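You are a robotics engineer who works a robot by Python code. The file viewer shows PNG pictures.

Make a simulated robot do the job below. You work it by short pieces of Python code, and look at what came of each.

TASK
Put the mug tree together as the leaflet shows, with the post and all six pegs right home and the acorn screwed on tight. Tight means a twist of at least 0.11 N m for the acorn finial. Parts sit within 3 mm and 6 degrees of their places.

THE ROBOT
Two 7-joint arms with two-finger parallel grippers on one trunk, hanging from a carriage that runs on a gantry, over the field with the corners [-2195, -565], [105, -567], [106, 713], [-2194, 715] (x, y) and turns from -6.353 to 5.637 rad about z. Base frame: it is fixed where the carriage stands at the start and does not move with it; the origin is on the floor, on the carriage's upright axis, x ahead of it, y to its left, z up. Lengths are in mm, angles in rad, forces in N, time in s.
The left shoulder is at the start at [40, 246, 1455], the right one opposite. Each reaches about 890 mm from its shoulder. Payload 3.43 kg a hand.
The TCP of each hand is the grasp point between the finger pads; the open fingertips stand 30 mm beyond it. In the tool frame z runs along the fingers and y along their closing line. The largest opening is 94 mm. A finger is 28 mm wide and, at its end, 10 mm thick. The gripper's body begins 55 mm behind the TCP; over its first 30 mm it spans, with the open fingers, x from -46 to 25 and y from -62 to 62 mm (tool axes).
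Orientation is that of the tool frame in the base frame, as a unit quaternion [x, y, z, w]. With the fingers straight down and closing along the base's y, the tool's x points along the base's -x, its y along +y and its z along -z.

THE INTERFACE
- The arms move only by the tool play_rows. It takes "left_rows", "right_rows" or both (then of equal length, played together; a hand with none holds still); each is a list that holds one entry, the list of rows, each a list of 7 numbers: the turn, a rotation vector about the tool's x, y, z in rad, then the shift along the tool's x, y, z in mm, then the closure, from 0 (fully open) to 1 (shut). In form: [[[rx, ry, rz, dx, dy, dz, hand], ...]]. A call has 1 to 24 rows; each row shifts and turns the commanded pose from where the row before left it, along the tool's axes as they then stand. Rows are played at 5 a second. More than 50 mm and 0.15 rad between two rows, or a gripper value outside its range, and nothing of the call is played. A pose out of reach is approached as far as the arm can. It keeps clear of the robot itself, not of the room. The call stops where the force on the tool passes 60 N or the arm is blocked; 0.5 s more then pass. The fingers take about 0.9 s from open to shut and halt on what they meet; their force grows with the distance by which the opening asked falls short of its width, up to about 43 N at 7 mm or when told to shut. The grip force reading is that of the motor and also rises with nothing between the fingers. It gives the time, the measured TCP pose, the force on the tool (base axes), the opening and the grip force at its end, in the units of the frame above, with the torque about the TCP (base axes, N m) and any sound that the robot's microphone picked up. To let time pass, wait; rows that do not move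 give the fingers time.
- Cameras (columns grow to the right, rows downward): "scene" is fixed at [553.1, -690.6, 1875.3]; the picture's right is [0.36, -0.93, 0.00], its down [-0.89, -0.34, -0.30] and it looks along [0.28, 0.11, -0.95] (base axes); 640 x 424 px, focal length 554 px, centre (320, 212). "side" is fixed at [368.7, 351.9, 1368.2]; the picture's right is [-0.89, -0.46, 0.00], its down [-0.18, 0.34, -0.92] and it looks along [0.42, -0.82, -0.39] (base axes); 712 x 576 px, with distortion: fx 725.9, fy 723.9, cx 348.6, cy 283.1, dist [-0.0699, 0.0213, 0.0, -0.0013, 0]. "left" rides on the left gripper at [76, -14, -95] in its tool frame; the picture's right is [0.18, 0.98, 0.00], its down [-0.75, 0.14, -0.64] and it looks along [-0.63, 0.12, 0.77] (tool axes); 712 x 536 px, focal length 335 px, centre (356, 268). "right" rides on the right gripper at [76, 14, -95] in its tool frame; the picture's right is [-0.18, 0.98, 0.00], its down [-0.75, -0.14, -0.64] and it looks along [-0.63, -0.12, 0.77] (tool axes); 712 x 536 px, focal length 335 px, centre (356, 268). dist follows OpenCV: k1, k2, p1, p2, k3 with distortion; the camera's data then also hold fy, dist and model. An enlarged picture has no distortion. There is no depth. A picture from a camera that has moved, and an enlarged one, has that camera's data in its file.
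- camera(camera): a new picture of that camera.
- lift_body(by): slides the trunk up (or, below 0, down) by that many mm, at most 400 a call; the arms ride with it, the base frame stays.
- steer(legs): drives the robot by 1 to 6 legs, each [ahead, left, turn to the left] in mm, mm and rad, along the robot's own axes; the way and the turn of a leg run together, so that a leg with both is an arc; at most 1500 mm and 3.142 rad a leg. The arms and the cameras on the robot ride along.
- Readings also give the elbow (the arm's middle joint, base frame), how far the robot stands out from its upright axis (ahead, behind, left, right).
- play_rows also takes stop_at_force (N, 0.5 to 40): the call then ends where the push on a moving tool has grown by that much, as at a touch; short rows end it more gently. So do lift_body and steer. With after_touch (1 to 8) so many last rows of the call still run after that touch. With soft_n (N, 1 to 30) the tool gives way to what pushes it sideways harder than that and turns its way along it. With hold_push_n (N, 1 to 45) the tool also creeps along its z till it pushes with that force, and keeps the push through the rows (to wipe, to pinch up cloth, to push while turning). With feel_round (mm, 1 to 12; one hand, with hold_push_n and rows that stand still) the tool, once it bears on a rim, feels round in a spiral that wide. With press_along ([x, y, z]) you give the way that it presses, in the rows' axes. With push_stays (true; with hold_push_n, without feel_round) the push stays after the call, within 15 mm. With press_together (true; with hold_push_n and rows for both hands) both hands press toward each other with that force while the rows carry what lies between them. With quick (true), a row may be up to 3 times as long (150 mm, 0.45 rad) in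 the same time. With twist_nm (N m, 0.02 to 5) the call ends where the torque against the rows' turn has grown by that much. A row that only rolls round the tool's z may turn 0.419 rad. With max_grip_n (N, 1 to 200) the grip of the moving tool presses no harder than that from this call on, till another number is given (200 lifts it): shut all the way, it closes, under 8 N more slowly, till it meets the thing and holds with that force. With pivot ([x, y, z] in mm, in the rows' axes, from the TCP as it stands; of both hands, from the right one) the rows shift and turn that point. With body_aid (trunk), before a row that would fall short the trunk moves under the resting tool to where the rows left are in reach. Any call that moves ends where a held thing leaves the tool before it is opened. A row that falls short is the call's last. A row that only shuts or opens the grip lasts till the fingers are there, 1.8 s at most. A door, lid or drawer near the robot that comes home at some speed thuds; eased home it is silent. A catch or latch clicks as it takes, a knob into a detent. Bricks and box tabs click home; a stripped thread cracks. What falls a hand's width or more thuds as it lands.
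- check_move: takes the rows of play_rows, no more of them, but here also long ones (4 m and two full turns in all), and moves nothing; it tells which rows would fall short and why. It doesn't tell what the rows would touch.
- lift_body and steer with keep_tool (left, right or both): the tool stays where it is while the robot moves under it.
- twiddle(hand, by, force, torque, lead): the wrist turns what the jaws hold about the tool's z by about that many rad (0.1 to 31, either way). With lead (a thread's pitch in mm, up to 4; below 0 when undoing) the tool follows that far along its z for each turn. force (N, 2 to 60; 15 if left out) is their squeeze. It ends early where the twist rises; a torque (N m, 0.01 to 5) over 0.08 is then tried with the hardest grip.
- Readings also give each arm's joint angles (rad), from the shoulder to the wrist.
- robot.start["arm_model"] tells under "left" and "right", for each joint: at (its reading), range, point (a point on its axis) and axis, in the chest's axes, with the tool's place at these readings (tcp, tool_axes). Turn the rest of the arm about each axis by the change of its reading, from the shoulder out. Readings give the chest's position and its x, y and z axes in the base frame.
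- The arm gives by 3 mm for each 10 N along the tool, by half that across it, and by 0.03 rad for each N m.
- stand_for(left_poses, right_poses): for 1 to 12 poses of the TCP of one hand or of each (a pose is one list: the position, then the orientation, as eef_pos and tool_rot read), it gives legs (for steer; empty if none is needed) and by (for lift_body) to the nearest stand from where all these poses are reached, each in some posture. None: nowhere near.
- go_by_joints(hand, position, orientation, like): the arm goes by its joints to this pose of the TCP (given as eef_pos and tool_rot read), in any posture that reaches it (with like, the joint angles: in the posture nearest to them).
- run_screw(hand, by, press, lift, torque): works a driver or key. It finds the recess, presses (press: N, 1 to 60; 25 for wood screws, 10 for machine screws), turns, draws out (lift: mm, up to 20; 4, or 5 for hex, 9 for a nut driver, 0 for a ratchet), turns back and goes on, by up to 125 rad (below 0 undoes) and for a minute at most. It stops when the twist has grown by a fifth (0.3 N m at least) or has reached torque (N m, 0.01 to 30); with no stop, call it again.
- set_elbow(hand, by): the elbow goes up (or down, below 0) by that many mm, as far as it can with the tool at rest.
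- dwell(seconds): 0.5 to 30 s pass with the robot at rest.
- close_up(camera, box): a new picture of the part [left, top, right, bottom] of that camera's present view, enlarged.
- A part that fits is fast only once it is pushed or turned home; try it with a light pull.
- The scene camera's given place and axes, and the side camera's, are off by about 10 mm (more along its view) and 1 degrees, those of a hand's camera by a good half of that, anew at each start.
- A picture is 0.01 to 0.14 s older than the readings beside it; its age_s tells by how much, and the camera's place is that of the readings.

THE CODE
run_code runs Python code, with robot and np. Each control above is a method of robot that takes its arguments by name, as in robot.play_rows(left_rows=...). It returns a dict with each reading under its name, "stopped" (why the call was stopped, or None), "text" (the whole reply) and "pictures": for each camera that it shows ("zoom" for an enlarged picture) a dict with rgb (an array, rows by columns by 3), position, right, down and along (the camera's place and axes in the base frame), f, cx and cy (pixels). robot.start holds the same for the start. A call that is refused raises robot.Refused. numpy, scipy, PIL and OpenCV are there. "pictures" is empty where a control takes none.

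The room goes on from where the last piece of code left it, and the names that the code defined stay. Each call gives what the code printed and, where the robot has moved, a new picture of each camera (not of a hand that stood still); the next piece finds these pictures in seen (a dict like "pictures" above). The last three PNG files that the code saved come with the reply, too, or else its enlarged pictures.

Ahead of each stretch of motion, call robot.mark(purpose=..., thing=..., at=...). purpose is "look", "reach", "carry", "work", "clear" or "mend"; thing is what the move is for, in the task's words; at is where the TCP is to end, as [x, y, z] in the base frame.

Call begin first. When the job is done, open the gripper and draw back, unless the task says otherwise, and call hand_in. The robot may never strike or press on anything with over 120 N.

Request:
begin()

```text
The code runs in /workdir/runs/start0.
time_s: 0.0
left_eef_pos: [388.4, -52.5, 1059.7]
left_tool_rot: [0.0, 1.0, 0.0, 0.001]
left_ft_force: [-0.5, 0.0, 0.0]
left_moment: [0.01, -0.01, -0.01]
left_grip_width: 94.2
left_finger_force: 0.0
left_joint angles: [0.218, -0.14, -0.74, 1.724, 0.113, -1.979, 0.646]
left_elbow: [133.4, 178.6, 1136.4]
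right_eef_pos: [254.7, -387.3, 1134.5]
right_tool_rot: [0.0, 1.0, 0.0, 0.001]
right_ft_force: [-0.3, 0.5, 0.6]
right_moment: [-0.03, -0.02, 0.01]
right_grip_width: 94.0
right_finger_force: 0.1
right_joint angles: [-0.176, 1.84, -0.222, 2.459, -1.108, -0.129, 2.423]
right_elbow: [85.1, -576.4, 1532.3]
trunk travel left (down, up): [-688.0, 93.0]
robot x, y, heading: [-0.4, 1.3, -0.001]
stands out: [442.0, 94.0, 311.0, 655.0]
chest position: [-1.3, 0.8, 1454.2]
chest axes: [[1.0, 0.0, 0.0], [0.0, 1.0, 0.0], [0.0, 0.0, 1.0]]
at 0 s; pictures: scene, right, left, side
```

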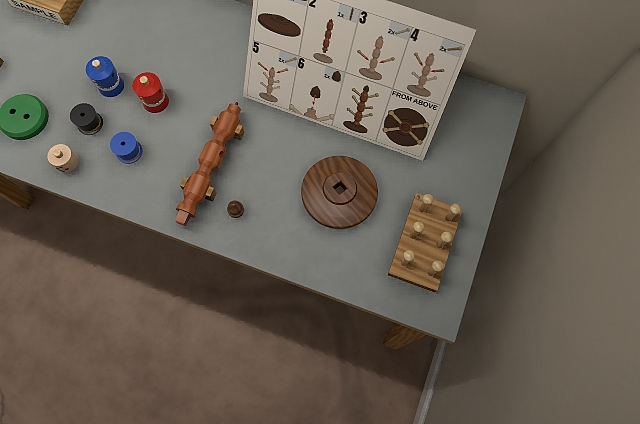

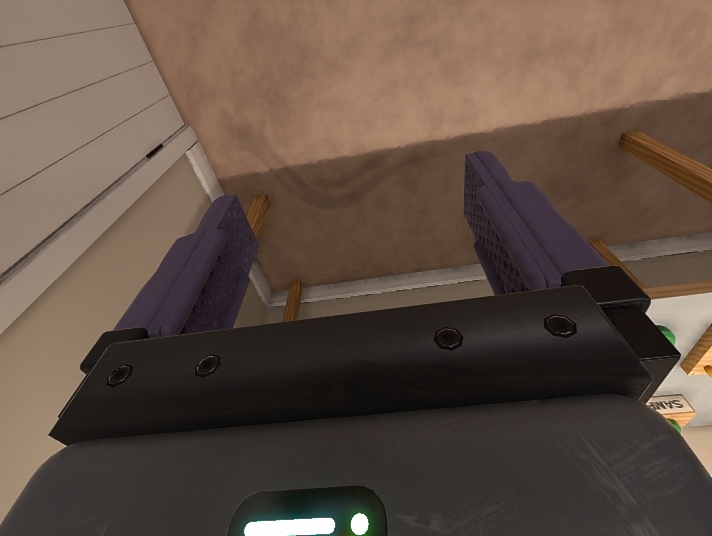

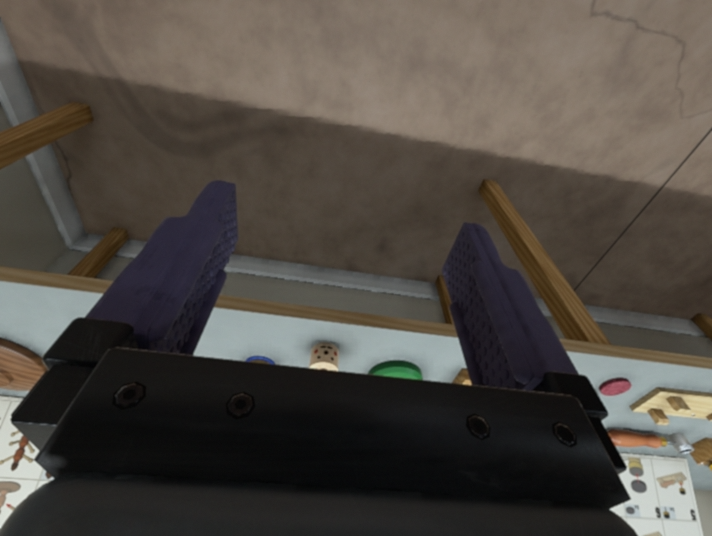

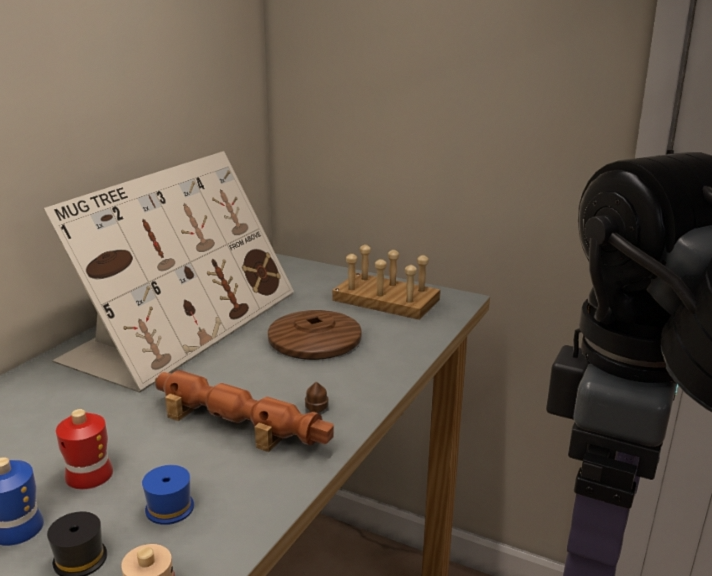

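```python
from PIL import Image
def sv(p,n):
    Image.fromarray(np.asarray(p['rgb']).astype('uint8')).save(n)
print(robot.start.keys())
print(robot.start['arm_model'])
for k,v in robot.start['pictures'].items():
    print(k,{a:b for a,b in v.items() if a!='rgb'})
r=robot.close_up(camera='scene',box=[235,0,485,165]); sv(r['pictures']['zoom'],'a.png')
print({a:b for a,b in r['pictures']['zoom'].items() if a!='rgb'}, r['pictures']['zoom']['rgb'].shape)
r=robot.close_up(camera='side',box=[40,140,310,400]); sv(r['pictures']['zoom'],'b.png')
r=robot.close_up(camera='scene',box=[150,90,290,235]); sv(r['pictures']['zoom'],'c.png')
```

```text
dict_keys(['stopped', 'text', 'time_s', 'left_eef_pos', 'left_tool_rot', 'left_ft_force', 'left_moment', 'left_grip_width', 'left_finger_force', 'left_joint angles', 'left_elbow', 'right_eef_pos', 'right_tool_rot', 'right_ft_force', 'right_moment', 'right_grip_width', 'right_finger_force', 'right_joint angles', 'right_elbow', 'trunk travel left (down, up)', 'robot x, y, heading', 'stands out', 'chest position', 'chest axes', 'pictures', 'arm_model'])
{'left': {'at': [0.21747, -0.13998, -0.73985, 1.72369, 0.1131, -1.98008, 0.64577], 'range': [[-1.15192, 2.96706], [-0.40143, 2.56563], [-2.56563, 2.56563], [0.03491, 2.51327], [-1.46608, 1.46608], [-2.00713, 2.00713], [-3.00197, 3.00197]], 'point': [[40.0, 173.2, 0.0], [40.0, 246.2, 0.0], [61.7, 232.0, -98.3], [134.3, 178.0, -319.7], [331.1, -10.2, -236.5], [388.3, -53.3, -205.3], [388.3, -53.3, -260.3]], 'axis': [[0.0, -1.0, 0.0], [0.9765, 0.0, 0.2157], [-0.2136, 0.1395, 0.9669], [-0.6806, -0.7313, -0.0449], [-0.3179, 0.2396, 0.9174], [-0.6017, -0.7987, 0.0001], [-0.0001, 0.0001, 1.0]], 'slides': [False, False, False, False, False, False, False], 'tcp': [388.4, -53.4, -395.3], 'tool_axes': [[-1.0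, 0.0, -0.0001], [0.0, 1.0, -0.0001], [0.0001, -0.0001, -1.0]]}, 'right': {'at': [-0.1761, 1.8394, -0.22096, 2.45969, -1.10898, -0.12985, 2.42287], 'range': [[-1.15192, 2.96706], [-0.40143, 2.56563], [-2.56563, 2.56563], [0.03491, 2.51327], [-1.46608, 1.46608], [-2.00713, 2.00713], [-3.00197, 3.00197]], 'point': [[40.0, -173.2, 0.0], [40.0, -246.2, 0.0], [44.7, -344.2, 26.6], [84.6, -574.7, 76.7], [262.5, -393.6, -52.4], [254.9, -386.9, -129.9], [254.9, -386.9, -184.9]], 'axis': [[0.0, -1.0, 0.0], [-0.9845, 0.0, 0.1752], [0.0465, -0.9641, 0.2613], [0.3805, 0.2589, 0.8878], [0.7464, -0.6528, -0.1295], [0.6584, 0.7527, 0.0002], [0.0001, 0.0001, -1.0]], 'slides': [False, False, False, False, False, False, False], 'tcp': [254.9, -386.9, -319.9], 'tool_axes': [[-1.0, 0.0, -0.0001], [0.0, 1.0, 0.0001], [0.0001, 0.0001, -1.0]]}}
scene {'position': array([ 553.1, -690.6, 1875.3]), 'right': array([ 0.3566, -0.9343,  0.    ]), 'down': array([-0.8914, -0.3402, -0.2993]), 'along': array([ 0.2796,  0.1067, -0.9542]), 'f': 554.5, 'cx': 320.0, 'cy': 212.0, 'age_s': 0.102}
right {'position': array([ 179.2, -371.9, 1228.7]), 'right': array([ 1.846e-01,  9.828e-01, -7.000e-04]), 'down': array([ 0.7531, -0.141 ,  0.6426]), 'along': array([ 0.6314, -0.1191, -0.7662]), 'f': 335.2, 'cx': 356.0, 'cy': 268.0, 'age_s': 0.102}
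left {'position': array([ 312.1,  -67.2, 1154.4]), 'right': array([-1.837e-01,  9.830e-01,  3.000e-04]), 'down': array([0.7536, 0.1408, 0.642 ]), 'along': array([ 0.6311,  0.1182, -0.7667]), 'f': 335.2, 'cx': 356.0, 'cy': 268.0, 'age_s': 0.119}
side {'position': array([ 368.7,  351.9, 1368.2]), 'right': array([-0.8876, -0.4607,  0.    ]), 'down': array([-0.178 ,  0.343 , -0.9223]), 'along': array([ 0.4249, -0.8186, -0.3864]), 'f': 725.9, 'cx': 348.6, 'cy': 283.1, 'fy': 723.9, 'dist': array([-0.0699,  0.0213,  0.    , -0.0013,  0.    ]), 'model': 'radial', 'age_s': 0.094}
{'position': array([ 553.1, -690.6, 1875.3]), 'right': array([ 0.3566, -0.9343,  0.    ]), 'down': array([-0.8914, -0.3402, -0.2993]), 'along': array([ 0.2796,  0.1067, -0.9542]), 'f': 1419.5, 'cx': 217.6, 'cy': 542.7, 'age_s': 0.102} (424, 640, 3)
at 0 s; pictures: a.png, b.png, c.png
```

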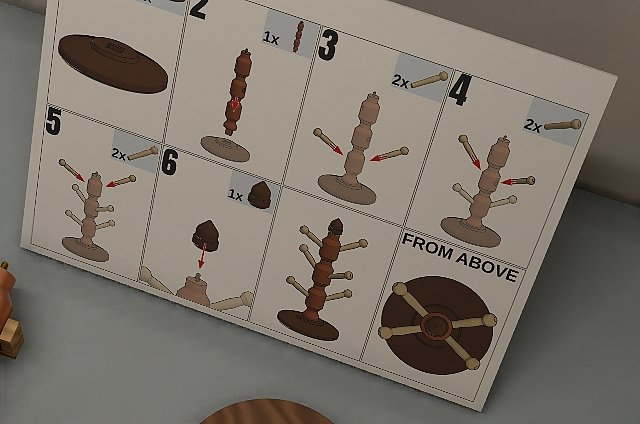

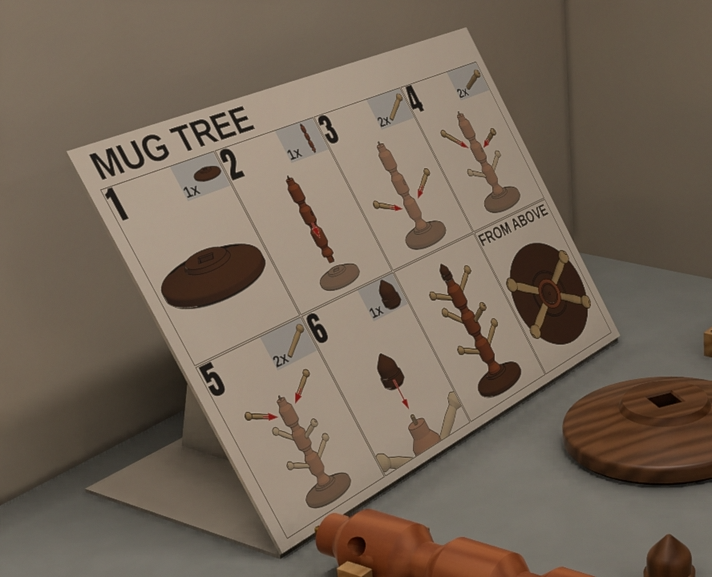

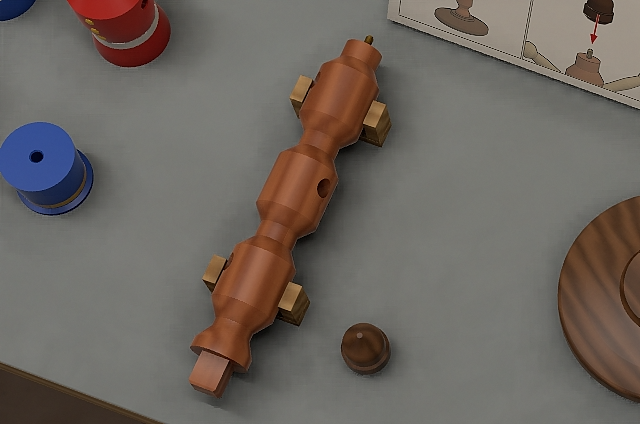

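```python
Z={}
def cu(cam,box,n,save=True):
    r=robot.close_up(camera=cam,box=box); p=r['pictures']['zoom']; Z[n]=p
    if save: sv(p,n+'.png')
    return p
cu('scene',[365,80,455,160],'lf_top')
cu('scene',[285,60,390,140],'lf_fin')
cu('scene',[290,150,400,232],'s_base')
```

```text
at 0 s; pictures: lf_top.png, lf_fin.png, s_base.png
```

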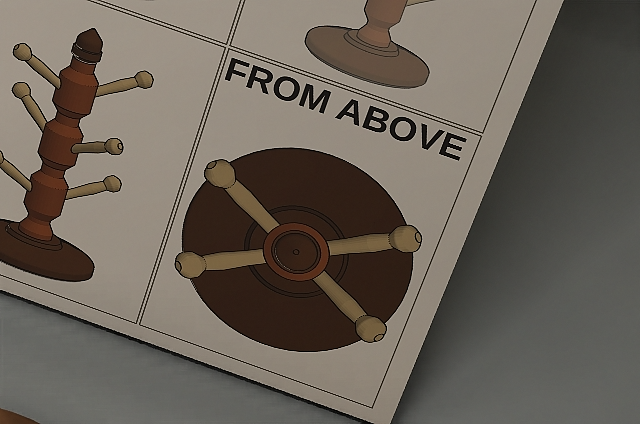

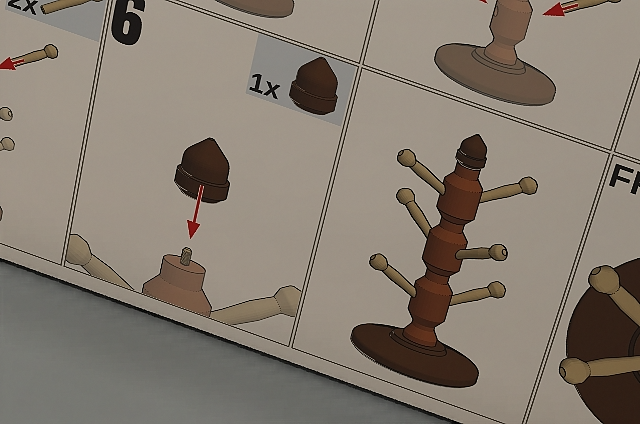

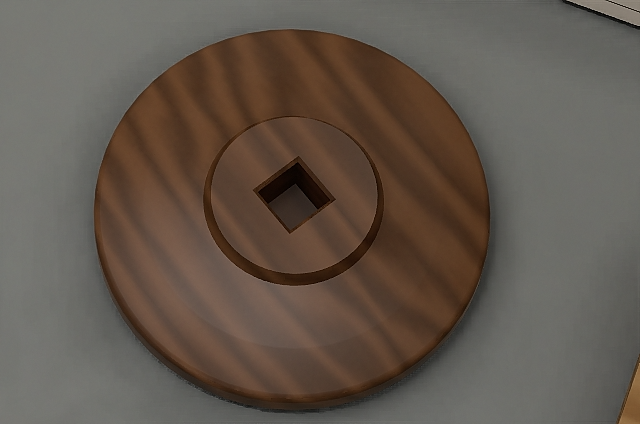

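```python
cu('scene',[355,185,505,295],'s_pegs')
cu('side',[320,225,450,325],'d_pegs')
cu('side',[145,340,345,470],'d_post')
```

```text
at 0 s; pictures: s_pegs.png, d_pegs.png, d_post.png
```

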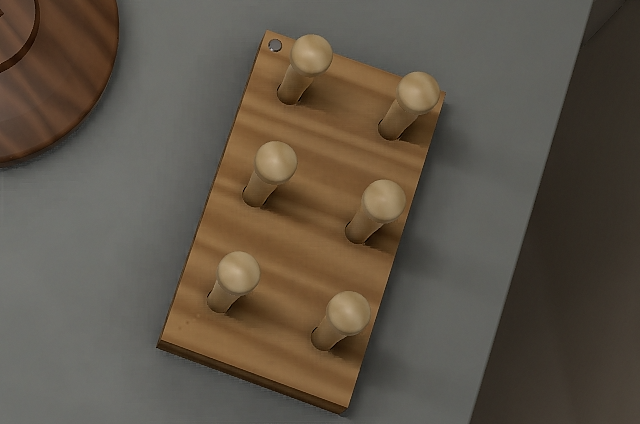

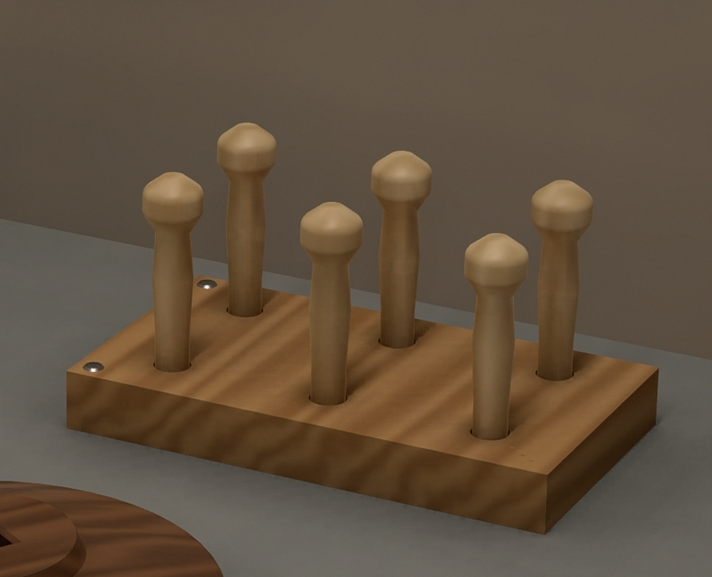

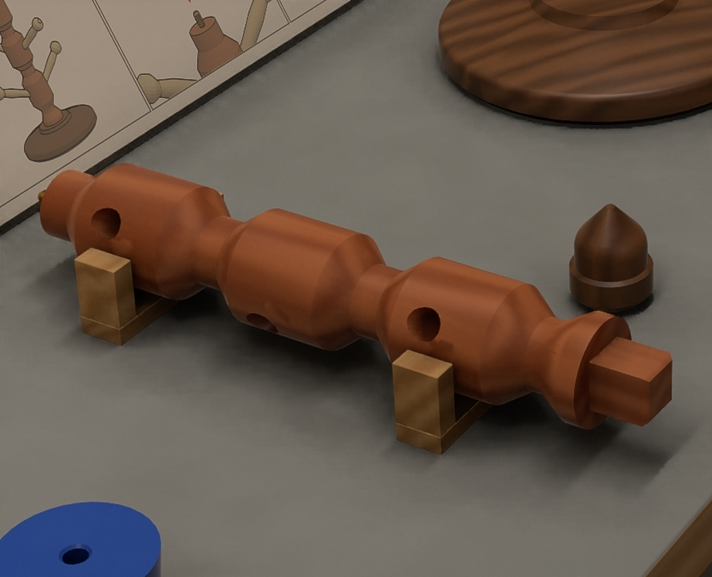

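```python
np.set_printoptions(precision=3,suppress=True,linewidth=160)
def ray(p,u,v):
    d=np.array(p['right'])*(u-p['cx'])/p['f']+np.array(p['down'])*(v-p['cy'])/p.get('fy',p['f'])+np.array(p['along'])
    return np.array(p['position'],float),d/np.linalg.norm(d)
def tri(*obs):
    A=np.zeros((3,3));b=np.zeros(3);rs=[]
    for p,u,v in obs:
        o,d=ray(p,u,v);M=np.eye(3)-np.outer(d,d);A+=M;b+=M@o;rs.append((o,M))
    x=np.linalg.solve(A,b)
    return x,[round(float(np.linalg.norm(M@(x-o))),2) for o,M in rs]
def onz(p,u,v,z):
    o,d=ray(p,u,v);return o+d*(z-o[2])/d[2]
def proj(p,X):
    d=np.asarray(X,float)-p['position'];z=d@p['along']
    return np.stack([p['cx']+p['f']*(d@p['right'])/z,p['cy']+p.get('fy',p['f'])*(d@p['down'])/z],-1)
print({a:b for a,b in Z['d_pegs'].items() if a!='rgb'})
S=[(314,52),(278,159),(240,270),(420,89),(386,198),(349,310)]
D=[(173,173),(331,203),(496,234),(247,124),(401,152),(562,181)]
for s,d in zip(S,D): print(tri((Z['s_pegs'],*s),(Z['d_pegs'],*d)))
print('rack')
for s,d in [((266,31),(67,371)),((160,340),(548,474)),((348,407),(658,367)),((275,45),(93,367))]: print(tri((Z['s_pegs'],*s),(Z['d_pegs'],*d)))
cu('side',[260,285,370,374],'d_base')
cu('scene',[150,160,270,240],'s_post1')
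cu('scene',[160,90,280,170],'s_post2')
```

```text
{'position': array([ 368.7,  351.9, 1368.2]), 'right': array([-0.888, -0.461,  0.   ]), 'down': array([-0.178,  0.343, -0.922]), 'along': array([ 0.425, -0.819, -0.386]), 'f': 3968.8, 'cx': 156.3, 'cy': 333.0, 'age_s': 0.094}
(array([ 936.721, -759.466,  902.587]), [2.39, 2.39])
(array([ 879.089, -759.943,  902.074]), [1.77, 1.77])
(array([ 820.961, -760.105,  901.762]), [1.13, 1.13])
(array([ 935.909, -812.563,  903.528]), [1.73, 1.73])
(array([ 878.308, -813.343,  902.879]), [1.32, 1.32])
(array([ 820.149, -813.236,  902.682]), [0.6, 0.6])
rack
(array([ 966.147, -737.816,  832.738]), [2.35, 2.35])
(array([ 791.985, -739.349,  831.207]), [0.66, 0.66])
(array([ 792.132, -836.278,  832.12 ]), [0.34, 0.34])
(array([ 960.086, -744.609,  832.968]), [2.02, 2.02])
at 0 s; pictures: d_base.png, s_post1.png, s_post2.png
```

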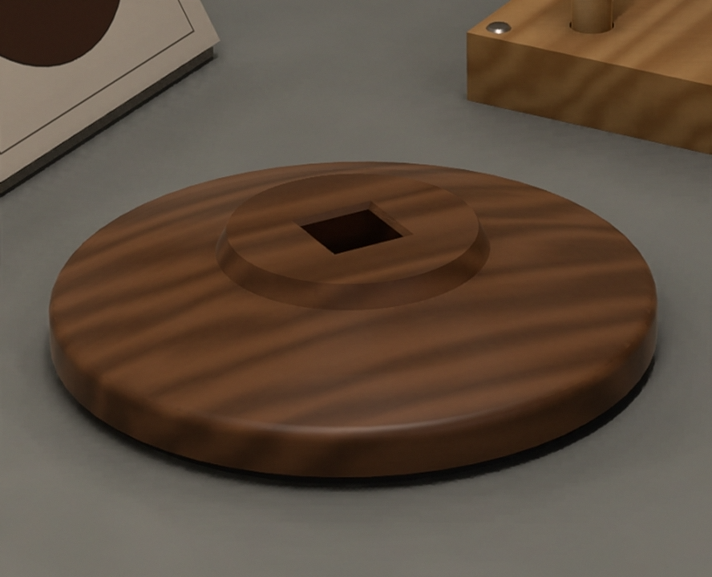

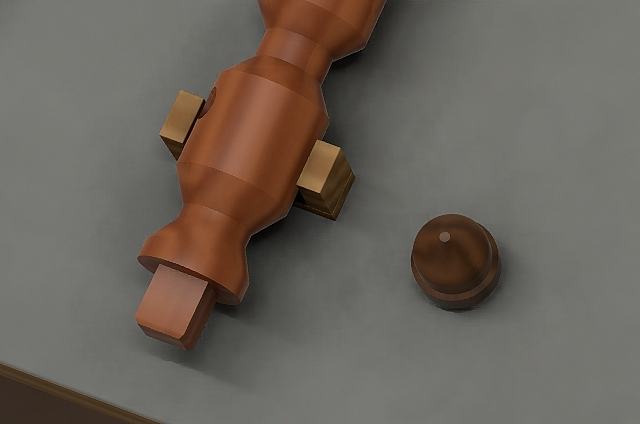

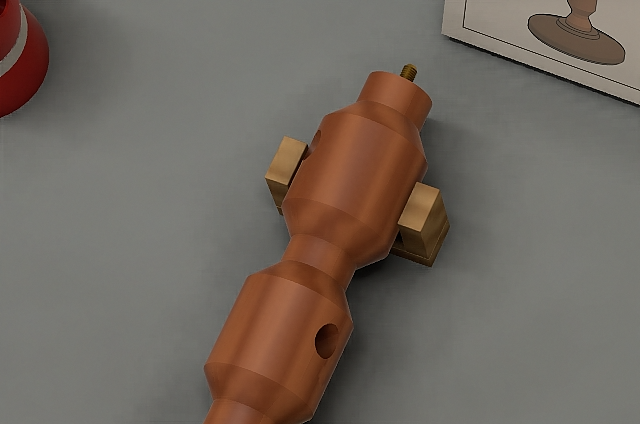

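```python
print('socket')
for s,d in [((299,156),(301,225)),((253,191),(336,254)),((290,233),(411,233)),((336,199),(373,201))]:
    print(tri((Z['s_base'],*s),(Z['d_base'],*d)))
print('acorn',tri((Z['s_post1'],444,236),(Z['d_post'],610,205)))
cu('side',[245,370,355,459],'d_post1')
cu('side',[148,350,258,439],'d_post2')
cu('side',[40,140,712,576],'d_all')
```

```text
socket
(array([ 934.845, -589.568,  841.355]), [1.88, 1.88])
(array([ 916.138, -577.659,  841.895]), [3.1, 3.1])
(array([ 905.057, -596.902,  842.129]), [3.01, 3.01])
(array([ 923.653, -608.777,  842.374]), [2.49, 2.49])
acorn (array([ 811.86 , -410.854,  847.148]), [3.58, 3.58])
at 0 s; pictures: d_post1.png, d_post2.png, d_all.png
```

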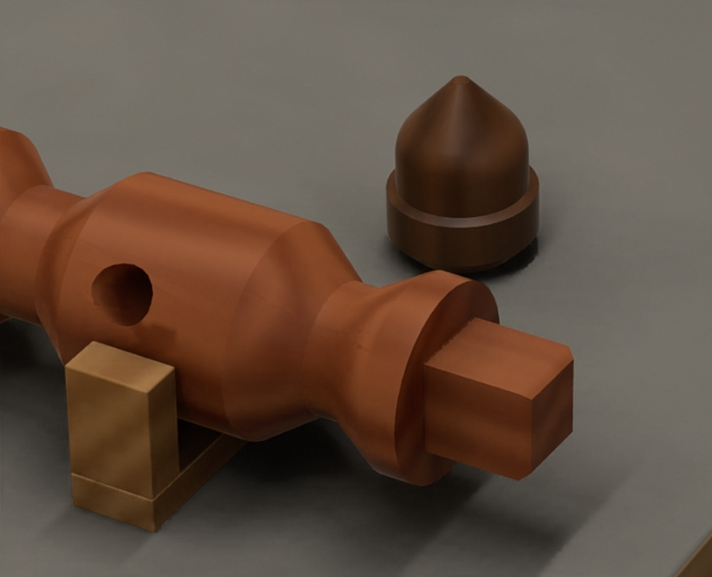

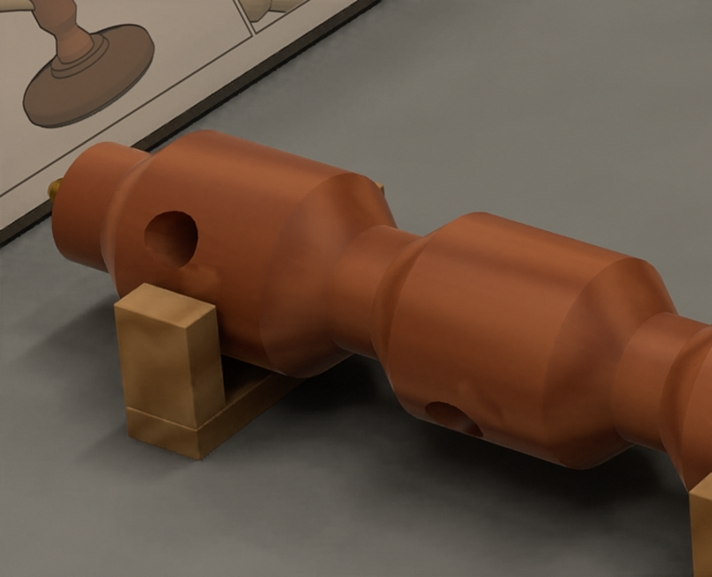

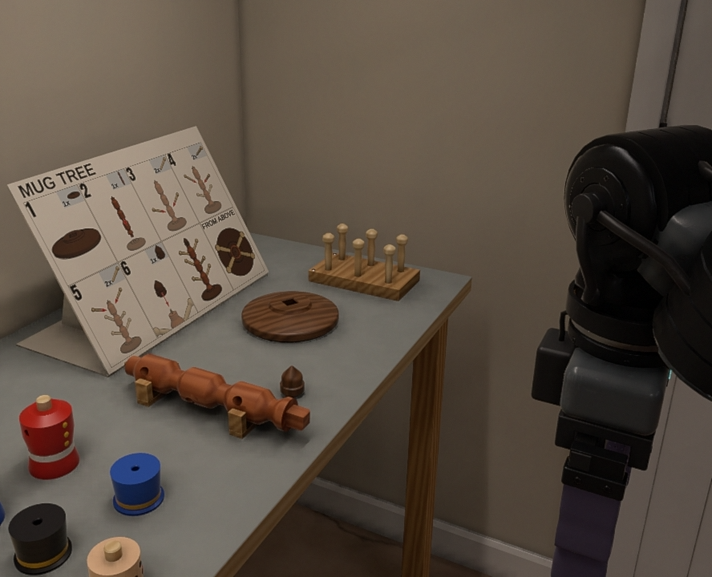

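```python
print('tenon')
for s,d in [((160,264),(425,363)),((209,281),(475,318)),((135,319),(532,399)),((182,339),(571,349))]:
    print(tri((Z['s_post1'],*s),(Z['d_post1'],*d)))
print('cradle')
for s,d in [((181,90),(66,364)),((160,134),(149,392)),((183,143),(175,367)),((203,99),(93,341))]:
    print(tri((Z['s_post1'],*s),(Z['d_post1'],*d)))
for s,d in [((285,136),(115,304)),((265,178),(187,328)),((287,186),(216,306)),((308,145),(144,283))]:
    print(tri((Z['s_post2'],*s),(Z['d_post2'],*d)))
print('holes',tri((Z['s_post1'],208,101),(Z['d_post1'],122,294)),tri((Z['s_post2'],314,143),(Z['d_post2'],171,239)))
print('stud',tri((Z['s_post2'],411,66),(Z['d_post2'],52,188)))
sc=robot.start['pictures']['scene']
p=cu('side',[0,0,712,576],'d_full')
print(p['f'],p['cx'],p['cy'])
cu('scene',[0,0,640,424],'s_full')
def crop(n,box,k,out):
    im=Image.fromarray((Z[n] if isinstance(n,str) else n)['rgb'].astype('uint8')).crop(box); im=im.resize((int(im.width*k),int(im.height*k)),Image.BICUBIC); im.save(out)
cu('scene',[165,195,215,228],'s_ten')
```

```text
tenon
(array([ 765.642, -316.519,  844.257]), [3.93, 3.93])
(array([ 765.888, -336.058,  843.375]), [3.5, 3.5])
(array([ 742.64 , -316.987,  843.143]), [3.12, 3.12])
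(array([ 742.983, -335.839,  842.978]), [4.26, 4.26])
cradle
(array([ 833.18 , -291.429,  837.56 ]), [4.76, 4.76])
(array([ 814.048, -291.625,  837.037]), [4.36, 4.36])
(array([ 813.995, -301.215,  837.114]), [4.51, 4.51])
(array([ 832.908, -300.72 ,  837.548]), [4.82, 4.82])
(array([ 979.074, -290.632,  839.137]), [5.8, 5.8])
(array([ 959.783, -290.758,  838.755]), [5.7, 5.7])
(array([ 959.701, -300.233,  838.957]), [5.77, 5.77])
(array([ 979.118, -300.397,  838.882]), [6.09, 6.09])
holes (array([ 829.911, -306.434,  846.496]), [4.24, 4.24]) (array([ 976.294, -306.042,  847.948]), [5.31, 5.31])
stud (array([1025.634, -323.85 ,  837.622]), [5.96, 5.96])
705.5 347.7 283.6
at 0 s; pictures: d_full.png, s_full.png, s_ten.png
```

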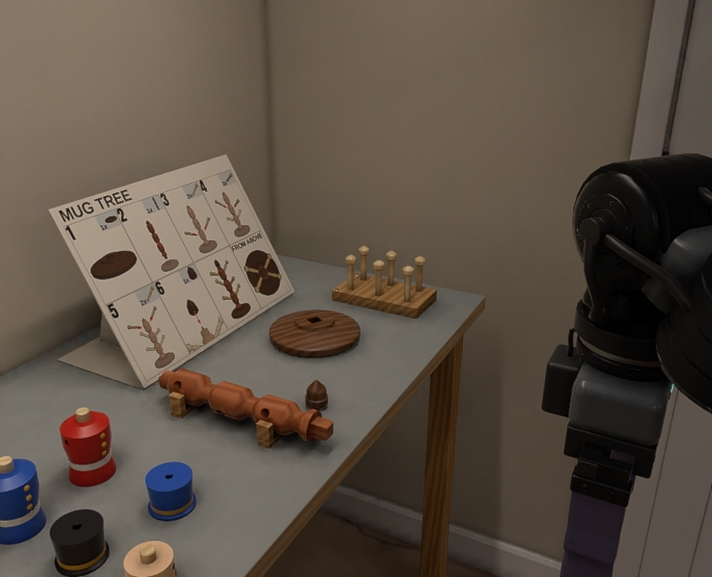

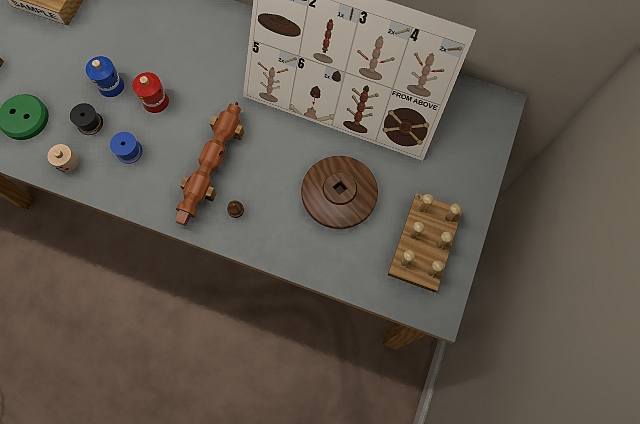

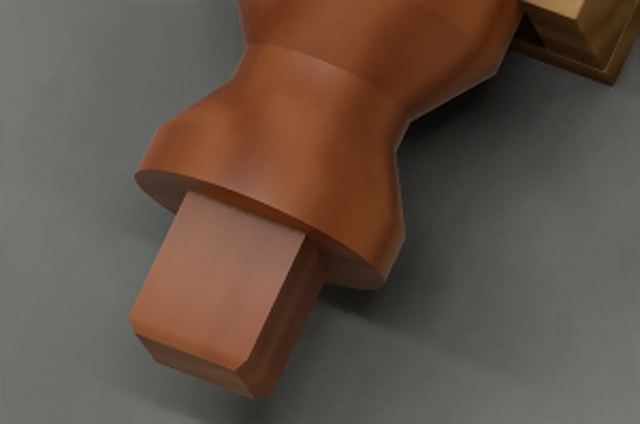

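```python
for n,s,d in [('tablecorner',(455,341),(486,298)),('lf bl',(244,96),(143,388)),('lf br',(423,160),(296,292)),('lf tr',(476,29),(226,154))]:
    print(n,tri((Z['s_full'],*s),(Z['d_full'],*d)))
print('table far',onz(Z['s_full'],527,93,810),onz(Z['s_full'],0,172,806))
print('lf tl',onz(Z['d_full'],49,209,1020))
print('skirting',onz(Z['s_full'],415,424,0),onz(Z['s_full'],437,345,0),onz(Z['s_full'],424,424,90),onz(Z['s_full'],446,345,90))
print('rack bottom',tri((Z['s_pegs'],157,347),(Z['d_pegs'],545,533)))
print('toys',[tri((Z['s_full'],*s),(Z['d_full'],*d))[0] for s,d in [((124,144),(168,471)),((143,78),(82,412))]])
R0=robot.start['pictures']['right']
print('floor corner', onz(R0,270,307,0), onz(R0,196,140,0), onz(R0,480,282,0))
print(robot.start['text'])
```

```text
tablecorner (array([ 715.687, -900.159,  805.693]), [3.61, 3.61])
lf bl (array([1057.688, -321.793,  811.553]), [6.78, 6.78])
lf br (array([1044.288, -730.339,  817.253]), [0.57, 0.57])
lf tr (array([1188.905, -730.34 , 1073.849]), [3.63, 3.63])
table far [1276.122 -892.982  810.   ] [711.453  78.085 806.   ]
lf tl [1356.521 -443.416 1020.   ]
skirting [  552.905 -1012.507     0.   ] [  810.884 -1005.049     0.   ] [  562.584 -1022.392    90.   ] [  808.584 -1016.345    90.   ]
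rack bottom (array([ 792.731, -740.157,  809.682]), [0.42, 0.42])
toys [array([ 855.228, -149.923,  848.52 ]), array([ 982.135, -145.137,  894.569])]
floor corner [ 1373.071 -1060.955     0.   ] [  489.89  -1021.181     0.   ] [1393.817   24.437    0.   ]
time_s: 0.0
left_eef_pos: [388.4, -52.5, 1059.7]
left_tool_rot: [0.0, 1.0, 0.0, 0.001]
left_ft_force: [-0.5, 0.0, 0.0]
left_moment: [0.01, -0.01, -0.01]
left_grip_width: 94.2
left_finger_force: 0.0
left_joint angles: [0.218, -0.14, -0.74, 1.724, 0.113, -1.979, 0.646]
left_elbow: [133.4, 178.6, 1136.4]
right_eef_pos: [254.7, -387.3, 1134.5]
right_tool_rot: [0.0, 1.0, 0.0, 0.001]
right_ft_force: [-0.3, 0.5, 0.6]
right_moment: [-0.03, -0.02, 0.01]
right_grip_width: 94.0
right_finger_force: 0.1
right_joint angles: [-0.176, 1.84, -0.222, 2.459, -1.108, -0.129, 2.423]
right_elbow: [85.1, -576.4, 1532.3]
trunk travel left (down, up): [-688.0, 93.0]
robot x, y, heading: [-0.4, 1.3, -0.001]
stands out: [442.0, 94.0, 311.0, 655.0]
chest position: [-1.3, 0.8, 1454.2]
chest axes: [[1.0, 0.0, 0.0], [0.0, 1.0, 0.0], [0.0, 0.0, 1.0]]
at 0 s; pictures: none, as the robot has not moved
```

```python
from scipy.spatial.transform import Rotation as Rot, Slerp
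from scipy.optimize import least_squares
AM=robot.start['arm_model']
def rodr(a,t):
    K=np.array([[0,-a[2],a[1]],[a[2],0,-a[0]],[-a[1],a[0],0]]);return np.eye(3)+np.sin(t)*K+(1-np.cos(t))*K@K
AMn={h:{k:np.array(v,float) for k,v in AM[h].items()} for h in AM}
for h in AMn: AMn[h]['axis']/=np.linalg.norm(AMn[h]['axis'],axis=1)[:,None]
def fk(h,q):
    m=AMn[h];R=np.eye(3);t=np.zeros(3);pts=[];axs=[]
    for i in range(7):
        p=m['point'][i];pts.append(R@p+t);axs.append(R@m['axis'][i])
        Ri=rodr(m['axis'][i],q[i]-m['at'][i]);t=R@(p-Ri@p)+t;R=R@Ri
    return R@m['tcp']+t,R@m['tool_axes'].T,np.array(pts),np.array(axs)
def Rz(t): return rodr([0,0,1],t)
def Ry(t): return rodr([0,1,0],t)
def Rx(t): return rodr([1,0,0],t)
rad=np.radians
def rv(R): return Rot.from_matrix(R).as_rotvec()
for h in ['left','right']:
    for q in [[0,0,0,0,0,0,0],[1.0,0,0,1.0,0,0,0],[1.0,0.3,0,1.0,0,0,0],[1.0,0,0.5,1.0,0,0,0],[1.0,0,0,1.0,0,-1,0]]:
        p,R,pts,_=fk(h,q);print(h,q,p,'x',R[:,0],'z',R[:,2],'elb',pts[3],'w',pts[5])
cu('side',[500,330,712,576],'g1')
cu('side',[385,258,445,306],'d_peg1')
cu('left',[60,150,330,353],'g2')
print(proj(Z['g1'],robot.start['pictures']['right']['position']),proj(Z['g1'],robot.start['right_eef_pos']))
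```

```text
left [0, 0, 0, 0, 0, 0, 0] [  40.169  246.21  -889.903] x [-1.  0. -0.] z [ 0.  0. -1.] elb [  71.297  246.18  -338.779] w [  40.085  246.253 -699.903]
left [1.0, 0, 0, 1.0, 0, 0, 0] [856.072 246.143  44.336] x [ 0.416  0.    -0.909] z [0.909 0.    0.416] elb [ 341.983  246.18  -156.707] w [683.34  246.209 -34.808]
left [1.0, 0.3, 0, 1.0, 0, 0, 0] [831.181 441.99   60.321] x [ 0.384  0.249 -0.889] z [0.889 0.16  0.429] elb [ 329.256  346.296 -148.535] w [662.287 411.741 -21.288]
left [1.0, 0, 0.5, 1.0, 0, 0, 0] [824.444 475.45   -4.906] x [ 0.452 -0.259 -0.854] z [0.854 0.404 0.329] elb [ 339.913  261.201 -159.93 ] w [662.275 398.833 -67.605]
left [1.0, 0, 0, 1.0, 0, -1, 0] [ 843.265  246.152 -137.395] x [-0.54   0.    -0.841] z [ 0.841  0.    -0.54 ] elb [ 341.983  246.18  -156.707] w [683.34  246.209 -34.808]
right [0, 0, 0, 0, 0, 0, 0] [  39.955 -246.166 -890.074] x [-1.  0.  0.] z [-0.  0. -1.] elb [  71.234 -246.214 -338.835] w [  39.969 -246.182 -700.074]
right [1.0, 0, 0, 1.0, 0, 0, 0] [ 856.252 -246.224   44.164] x [ 0.416  0.    -0.909] z [0.909 0.    0.416] elb [ 341.995 -246.214 -156.791] w [ 683.48  -246.22   -34.891]
right [1.0, 0.3, 0, 1.0, 0, 0, 0] [ 831.33  -442.148   60.167] x [ 0.385 -0.249 -0.889] z [ 0.889 -0.16   0.429] elb [ 329.258 -346.346 -148.612] w [ 662.417 -411.804  -21.366]
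right [1.0, 0, 0.5, 1.0, 0, 0, 0] [ 824.622 -475.503   -5.083] x [ 0.452  0.259 -0.854] z [ 0.854 -0.403  0.329] elb [ 339.934 -261.21  -160.001] w [ 662.426 -398.851  -67.67 ]
right [1.0, 0, 0, 1.0, 0, -1, 0] [ 843.352 -246.203 -137.56 ] x [-0.54   0.    -0.841] z [ 0.841  0.    -0.54 ] elb [ 341.995 -246.214 -156.791] w [ 683.48  -246.22   -34.891]
[1320.351 -356.296] [ 985.539 -151.894]
at 0 s; pictures: g1.png, d_peg1.png, g2.png
```

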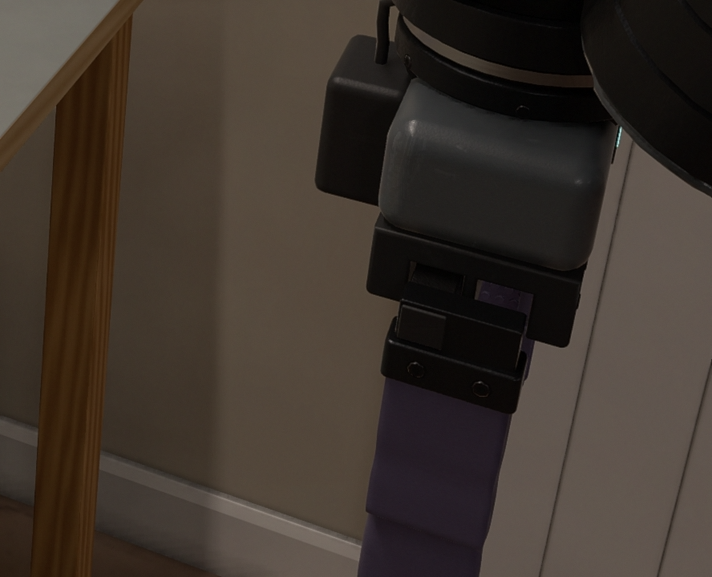

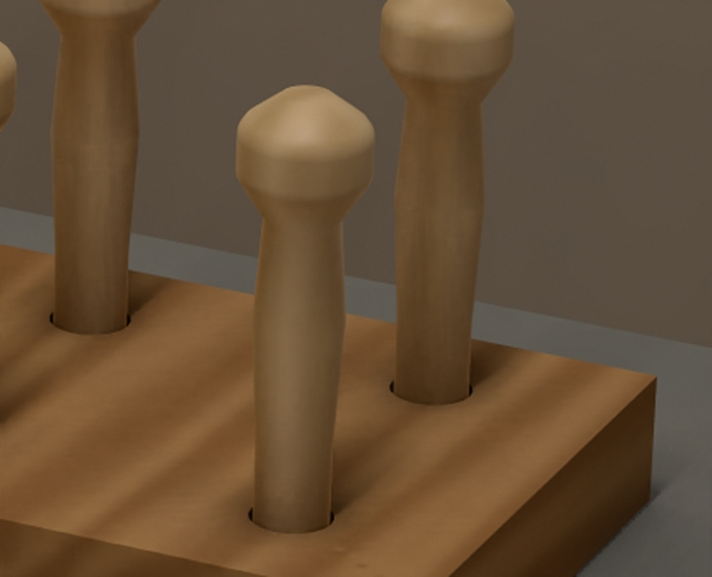

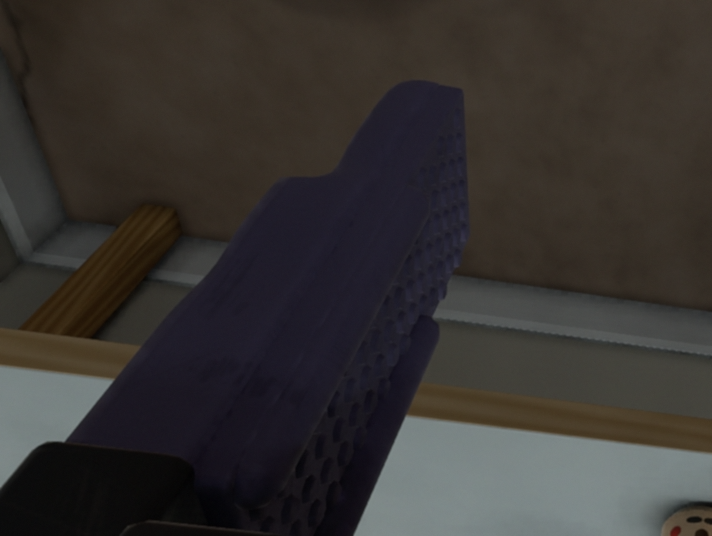

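```python
st=robot.start
def pose(r,h): return np.array(r[h+'_eef_pos'],float),Rot.from_quat(r[h+'_tool_rot']).as_matrix()
pL,RL=pose(st,'left')
def onplane(p,u,v,P0,n):
    o,d=ray(p,u,v);return o+d*((np.asarray(P0)-o)@n)/(d@n)
for uv in [(463,90),(440,100),(468,230),(428,208),(265,500),(437,318),(380,535)]:
    print(uv,RL.T@(onplane(Z['g2'],*uv,pL+RL@[0,-47,0],RL[:,1])-pL))
def ik(h,P,R,stand,q0=None,ew=0.15):
    # stand=(x,y,heading,chest z)
    C=Rz(stand[2]);c=np.array([stand[0],stand[1],stand[3]])
    Pc=C.T@(np.asarray(P)-c);Rc=C.T@R
    lo,hi=AMn[h]['range'].T
    qn=np.array([0.9,0.25,0,1.1,0,-0.7,0]) if q0 is None else np.array(q0)
    W=np.array([.3,1,1,.3,1,.3,.1])*ew
    def f(q):
        p,Rr,_,_=fk(h,q);return np.r_[(p-Pc)/10,rv(Rr@Rc.T)*20,W*(q-qn)]
    s=least_squares(f,np.clip(qn,lo+.06,hi-.06),bounds=(lo+.05,hi-.05))
    p,Rr,pts,_=fk(h,s.x)
    return s.x,np.linalg.norm(p-Pc)+200*np.linalg.norm(rv(Rr@Rc.T)),C@pts[3]+c,C@pts[5]+c
DOWN=np.diag([-1.,1,-1])
def Rhand(yaw,tilt):  # tilt below the horizontal, camera underneath
    return Rz(yaw)@Ry(-(np.pi/2-tilt))@DOWN
def pegdir(az,el): return np.array([np.cos(az)*np.cos(el),np.sin(az)*np.cos(el),np.sin(el)])
def Rins(h,az,el,tilt,spin=0,a_t=None):
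    # a_t: peg axis (head->tip) in tool axes
    a=np.array([np.cos(tilt),0,np.sin(tilt)]) if a_t is None else a_t/np.linalg.norm(a_t)
    b=np.array([0,0,1.]);b=b-a*(a@b);b/=np.linalg.norm(b)
    A=-pegdir(az,el);s=1 if h=='left' else -1
    B=pegdir(az-s*np.pi/2,0);B=rodr(-A,s*spin)@B
    return np.c_[A,B,np.cross(A,B)]@np.c_[a,b,np.cross(a,b)].T
def show(n,h,P,R,stand,q0=None):
    q,e,el,w=ik(h,P,R,stand,q0);print(n,h,'err %.1f'%e,q.round(2),'elb',el.round(),'wr',w.round());return q
zc=1170
for hd in [-15,-22,-30]:
    S=(100,-545,rad(hd),zc);print('hd',hd)
    show('pickpost','left',[893,-325,834],DOWN,S)
    show('insert','left',[920,-593,970],Rhand(rad(-31),0),S)
    show('shift','left',[877,-593,970],Rhand(rad(-5),0),S)
    for x in [820,936]: show('peg','left',[x-8,-760,896],Rhand(rad(-20),rad(40)),S)
for hd in [-10,0,10]:
    S=(100,-545,rad(hd),zc);print('hd',hd)
    for x in [820,936]: show('peg','right',[x-8,-813,896],Rhand(0,rad(40)),S)
    for az,z in [(115,906),(55,979),(115,1052)]:
        for h,a in [('left',az),('right',az+180)]:
            R=Rins(h,rad(a),rad(25),rad(40));P=np.array([877,-593,z])+23*pegdir(rad(a),0)+58*pegdir(rad(a),rad(25))-10*R[:,2]
            show('ins%d'%a,h,P,R,S)
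```

```text
(463, 90) [ 15.572 -47.     16.16 ]
(440, 100) [ 19.045 -47.      6.317]
(468, 230) [ -7.18  -47.     15.401]
(428, 208) [  7.75  -47.     -1.042]
(265, 500) [  7.899 -47.    -46.843]
(437, 318) [-10.724 -47.     -1.012]
(380, 535) [-23.977 -47.    -27.693]
hd -15
pickpost left err 3.3 [ 1.26  0.24  0.08  0.18 -0.   -1.44  0.01] elb [ 535. -321. 1099.] wr [ 890. -325. 1024.]
insert left err 0.0 [ 0.65  0.1  -0.18  1.18 -0.19 -0.2   0.23] elb [ 430. -350.  919.] wr [ 757. -495.  970.]
shift left err 0.0 [ 0.51 -0.24 -0.13  1.33  0.41 -0.22 -0.26] elb [ 361. -449.  899.] wr [ 688. -576.  970.]
peg left err 0.0 [ 0.81 -0.14 -0.63  1.07  0.19 -1.05  0.4 ] elb [ 435. -447.  958.] wr [ 675. -710. 1018.]
peg left err 25.3 [ 1.25 -0.27 -0.46  0.18  0.   -0.57  0.47] elb [ 479. -501. 1096.] wr [ 774. -696. 1017.]
hd -22
pickpost left err 0.0 [ 0.96  0.33  0.21  0.69  0.04 -1.69 -0.05] elb [ 531. -330. 1012.] wr [ 893. -325. 1024.]
insert left err 0.0 [ 0.54  0.22 -0.11  1.34 -0.17 -0.25  0.29] elb [ 438. -339.  902.] wr [ 757. -495.  970.]
shift left err 0.0 [ 0.44 -0.16 -0.06  1.47  0.44 -0.27 -0.25] elb [ 367. -447.  881.] wr [ 688. -576.  970.]
peg left err 0.0 [ 0.75  0.03 -0.61  1.25  0.18 -1.14  0.47] elb [ 457. -434.  938.] wr [ 675. -710. 1018.]
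peg left err 0.0 [ 1.1  -0.16 -0.27  0.47  0.16 -0.74  0.22] elb [ 494. -506. 1046.] wr [ 791. -710. 1018.]
hd -30
pickpost left err 0.0 [ 0.78  0.42  0.36  0.94  0.1  -1.8  -0.12] elb [ 535. -340.  973.] wr [ 893. -325. 1024.]
insert left err 0.0 [ 0.4   0.35 -0.    1.49 -0.15 -0.28  0.37] elb [ 448. -326.  889.] wr [ 757. -495.  970.]
shift left err 0.0 [ 0.36 -0.07  0.03  1.61  0.46 -0.33 -0.24] elb [ 374. -446.  864.] wr [ 688. -576.  970.]
peg left err 0.0 [ 0.66  0.2  -0.55  1.42  0.15 -1.21  0.55] elb [ 480. -421.  922.] wr [ 675. -710. 1018.]
peg left err 0.0 [ 0.9   0.04 -0.27  0.87  0.13 -0.93  0.28] elb [ 506. -490.  983.] wr [ 791. -710. 1018.]
hd -10
peg right err 0.0 [ 0.62 -0.05 -0.14  1.33 -0.12 -1.07  0.11] elb [ 320. -813.  914.] wr [ 666. -813. 1018.]
peg right err 0.0 [ 1.23 -0.14 -0.04  0.23 -0.02 -0.59 -0.01] elb [ 427. -804. 1088.] wr [ 782. -813. 1018.]
ins115 left err 0.0 [ 0.41 -0.03 -0.24  1.57  0.22 -0.68  1.2 ] elb [ 339. -357.  872.] wr [ 657. -484.  985.]
ins295 right err 48.0 [ 1.34 -0.04 -1.78  0.18 -0.    0.89  2.65] elb [ 426. -807. 1085.] wr [ 777. -820.  994.]
ins55 left err 0.0 [ 1.33  0.1   1.15  0.08 -0.6  -1.16  0.18] elb [ 516. -304. 1103.] wr [ 862. -348. 1058.]
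ins235 right err 0.0 [ 0.62 -0.2  -0.45  1.41  0.31 -0.77  1.19] elb [ 322. -753.  919.] wr [ 641. -662. 1058.]
ins115 left err 0.0 [ 0.65  0.11 -0.36  1.7   0.19 -1.04  1.4 ] elb [ 411. -325.  919.] wr [ 657. -484. 1131.]
ins295 right err 23.4 [ 1.54 -0.04 -1.85  0.18 -0.    0.99  2.86] elb [ 436. -810. 1151.] wr [ 798. -826. 1131.]
hd 0
peg right err 0.0 [ 0.5   0.05  0.04  1.53 -0.14 -1.15  0.11] elb [ 329. -808.  887.] wr [ 666. -813. 1018.]
peg right err 0.0 [ 0.89  0.06 -0.02  0.87 -0.1  -0.89  0.1 ] elb [ 422. -811.  981.] wr [ 782. -813. 1018.]
ins115 left err 0.0 [ 0.51 -0.18 -0.33  1.38  0.18 -0.61  1.18] elb [ 327. -368.  894.] wr [ 657. -484.  985.]
ins295 right err 2.6 [ 1.29 -0.03  1.4   0.18 -0.01 -1.18 -0.49] elb [ 468. -811. 1080.] wr [ 817. -831.  985.]
ins55 left err 31.3 [ 1.44  0.01 -1.81  0.18 -0.    1.    2.74] elb [ 475. -324. 1117.] wr [ 832. -351. 1061.]
ins235 right err 0.0 [ 0.54 -0.05 -0.36  1.6   0.37 -0.84  1.16] elb [ 338. -762.  895.] wr [ 641. -662. 1058.]
ins115 left err 0.0 [ 0.74 -0.07 -0.45  1.52  0.16 -0.96  1.38] elb [ 388. -336.  940.] wr [ 657. -484. 1131.]
ins295 right err 0.0 [ 1.42  0.07  0.95  0.08 -0.78 -1.06  0.5 ] elb [ 475. -841. 1138.] wr [ 819. -832. 1131.]
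hd 10
peg right err 0.0 [ 0.38  0.07  0.27  1.7  -0.16 -1.21  0.05] elb [ 339. -785.  868.] wr [ 666. -813. 1018.]
peg right err 0.0 [ 0.71  0.19  0.14  1.16 -0.15 -1.    0.13] elb [ 430. -807.  938.] wr [ 782. -813. 1018.]
ins115 left err 0.0 [ 0.59 -0.33 -0.39  1.16  0.14 -0.52  1.15] elb [ 315. -381.  924.] wr [ 657. -484.  985.]
ins295 right err 0.1 [ 1.17  0.29  0.79  0.08 -1.06 -0.78  0.62] elb [ 500. -844. 1067.] wr [ 819. -832.  985.]
ins55 left err 77.9 [ 1.44 -0.17 -1.84  0.18 -0.    0.89  2.75] elb [ 432. -325. 1119.] wr [ 789. -357. 1065.]
ins235 right err 0.0 [ 0.44  0.07 -0.24  1.78  0.43 -0.91  1.14] elb [ 353. -768.  876.] wr [ 641. -663. 1058.]
ins115 left err 0.0 [ 0.81 -0.26 -0.5   1.31  0.12 -0.86  1.37] elb [ 363. -350.  966.] wr [ 657. -484. 1131.]
ins295 right err 0.0 [ 1.27  0.48 -0.38  0.63 -1.22  0.1   1.69] elb [ 503. -874. 1106.] wr [ 819. -832. 1131.]
at 0 s; pictures: none, as the robot has not moved
```

```python
LOG=[]
st=dict(robot.start)
GR={'left':0.0,'right':0.0}
def quat(R): return Rot.from_matrix(R).as_quat().tolist()
def upd(r,v=True):
    global st
    st={**st,**{k:x for k,x in r.items()}};LOG.append({k:x for k,x in r.items() if k!='pictures'})
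    if v: brief(r)
    return r
def brief(r):
    print('t',r.get('time_s'),'stopped:',r.get('stopped'),'| body',r.get('robot x, y, heading'),r.get('chest position'))
    for h in ['left','right']:
        if h+'_eef_pos' in r: print(' ',h,r[h+'_eef_pos'],'F',r[h+'_ft_force'],'M',r[h+'_moment'],'w',r[h+'_grip_width'],r[h+'_finger_force'],'elb',r[h+'_elbow'],'q',r[h+'_joint angles'])
    for l in r['text'].split('\n'):
        if not l.startswith(('time_s','left_eef','right_eef','left_tool','right_tool','left_ft_force:','right_ft_force:','left_moment:','right_moment:','left_grip_w','right_grip_w','left_finger','right_finger','left_joint','right_joint','left_elbow','right_elbow','trunk travel','robot x','stands out','chest')): print('  >',l)
def clo(w): return float(np.clip(1-w/94.,0,1))
def mark(p,t,at): robot.mark(purpose=p,thing=t,at=[float(x) for x in at])
def restand(P,R,Sfrom,Sto):
    A=Rz(Sto[2]-Sfrom[2]);return A@(np.asarray(P)-[Sfrom[0],Sfrom[1],Sfrom[3]])+[Sto[0],Sto[1],Sto[3]],A@R
S0=(0,0,0,1455);S1=(100,-545,rad(-24),1170)
PLpre=np.array([885,-325,945.]);PRw=np.array([640,-850,960.]);RRw=Rhand(rad(5),rad(35))
qL=show('pre','left',PLpre,DOWN,S1);qR=show('wait','right',PRw,RRw,S1)
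a=restand(PLpre,DOWN,S1,S0);b=restand(PRw,RRw,S1,S0);print(a[0],b[0])
mark('reach','post',a[0])
r=upd(robot.go_by_joints(hand='left',position=a[0].tolist(),orientation=quat(a[1]),like=qL.tolist()))
mark('reach','peg',b[0])
r=upd(robot.go_by_joints(hand='right',position=b[0].tolist(),orientation=quat(b[1]),like=qR.tolist()))
print(r['stands out'])
```

```text
pre left err 0.1 [ 1.24  0.44  0.53  0.45 -1.24 -1.96  1.05] elb [ 568. -310. 1099.] wr [ 885. -325. 1135.]
wait right err 0.1 [ 0.36 -0.35  0.06  1.85 -0.57 -1.33  0.01] elb [ 212. -739.  883.] wr [ 485. -863. 1069.]
[ 627.651  520.268 1230.   ] [ 617.369  -58.994 1245.   ]
t 2.8 stopped: None | body [-0.4, 1.3, -0.001] [-1.3, 0.8, 1454.5]
  left [627.5, 520.1, 1229.9] F [-0.5, -0.2, -0.3] M [0.0, 0.03, 0.0] w 94.2 0.0 elb [332.6, 403.7, 1382.1] q [1.236, 0.436, 0.536, 0.464, -1.229, -1.965, 1.04]
  right [254.7, -387.3, 1134.4] F [0.2, -0.8, -0.4] M [-0.01, 0.0, -0.01] w 94.0 0.2 elb [85.1, -576.4, 1532.3] q [-0.178, 1.84, -0.22, 2.459, -1.108, -0.131, 2.423]
t 6.1 stopped: None | body [-0.4, 1.3, -0.001] [-0.6, 0.6, 1455.6]
  left [627.7, 519.6, 1230.0] F [0.1, 0.5, 0.0] M [-0.01, -0.01, -0.03] w 94.2 0.0 elb [333.9, 403.6, 1380.1] q [1.23, 0.433, 0.539, 0.475, -1.22, -1.969, 1.031]
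  right [617.6, -59.2, 1245.1] F [0.4, 0.1, -0.3] M [0.02, 0.02, 0.02] w 94.0 0.0 elb [287.4, -407.5, 1289.1] q [0.915, 0.564, -0.867, 1.819, -0.869, -0.777, 1.511]
[681.0, 94.0, 621.0, 489.0]
at 6 s; pictures: scene, right, left, side
```

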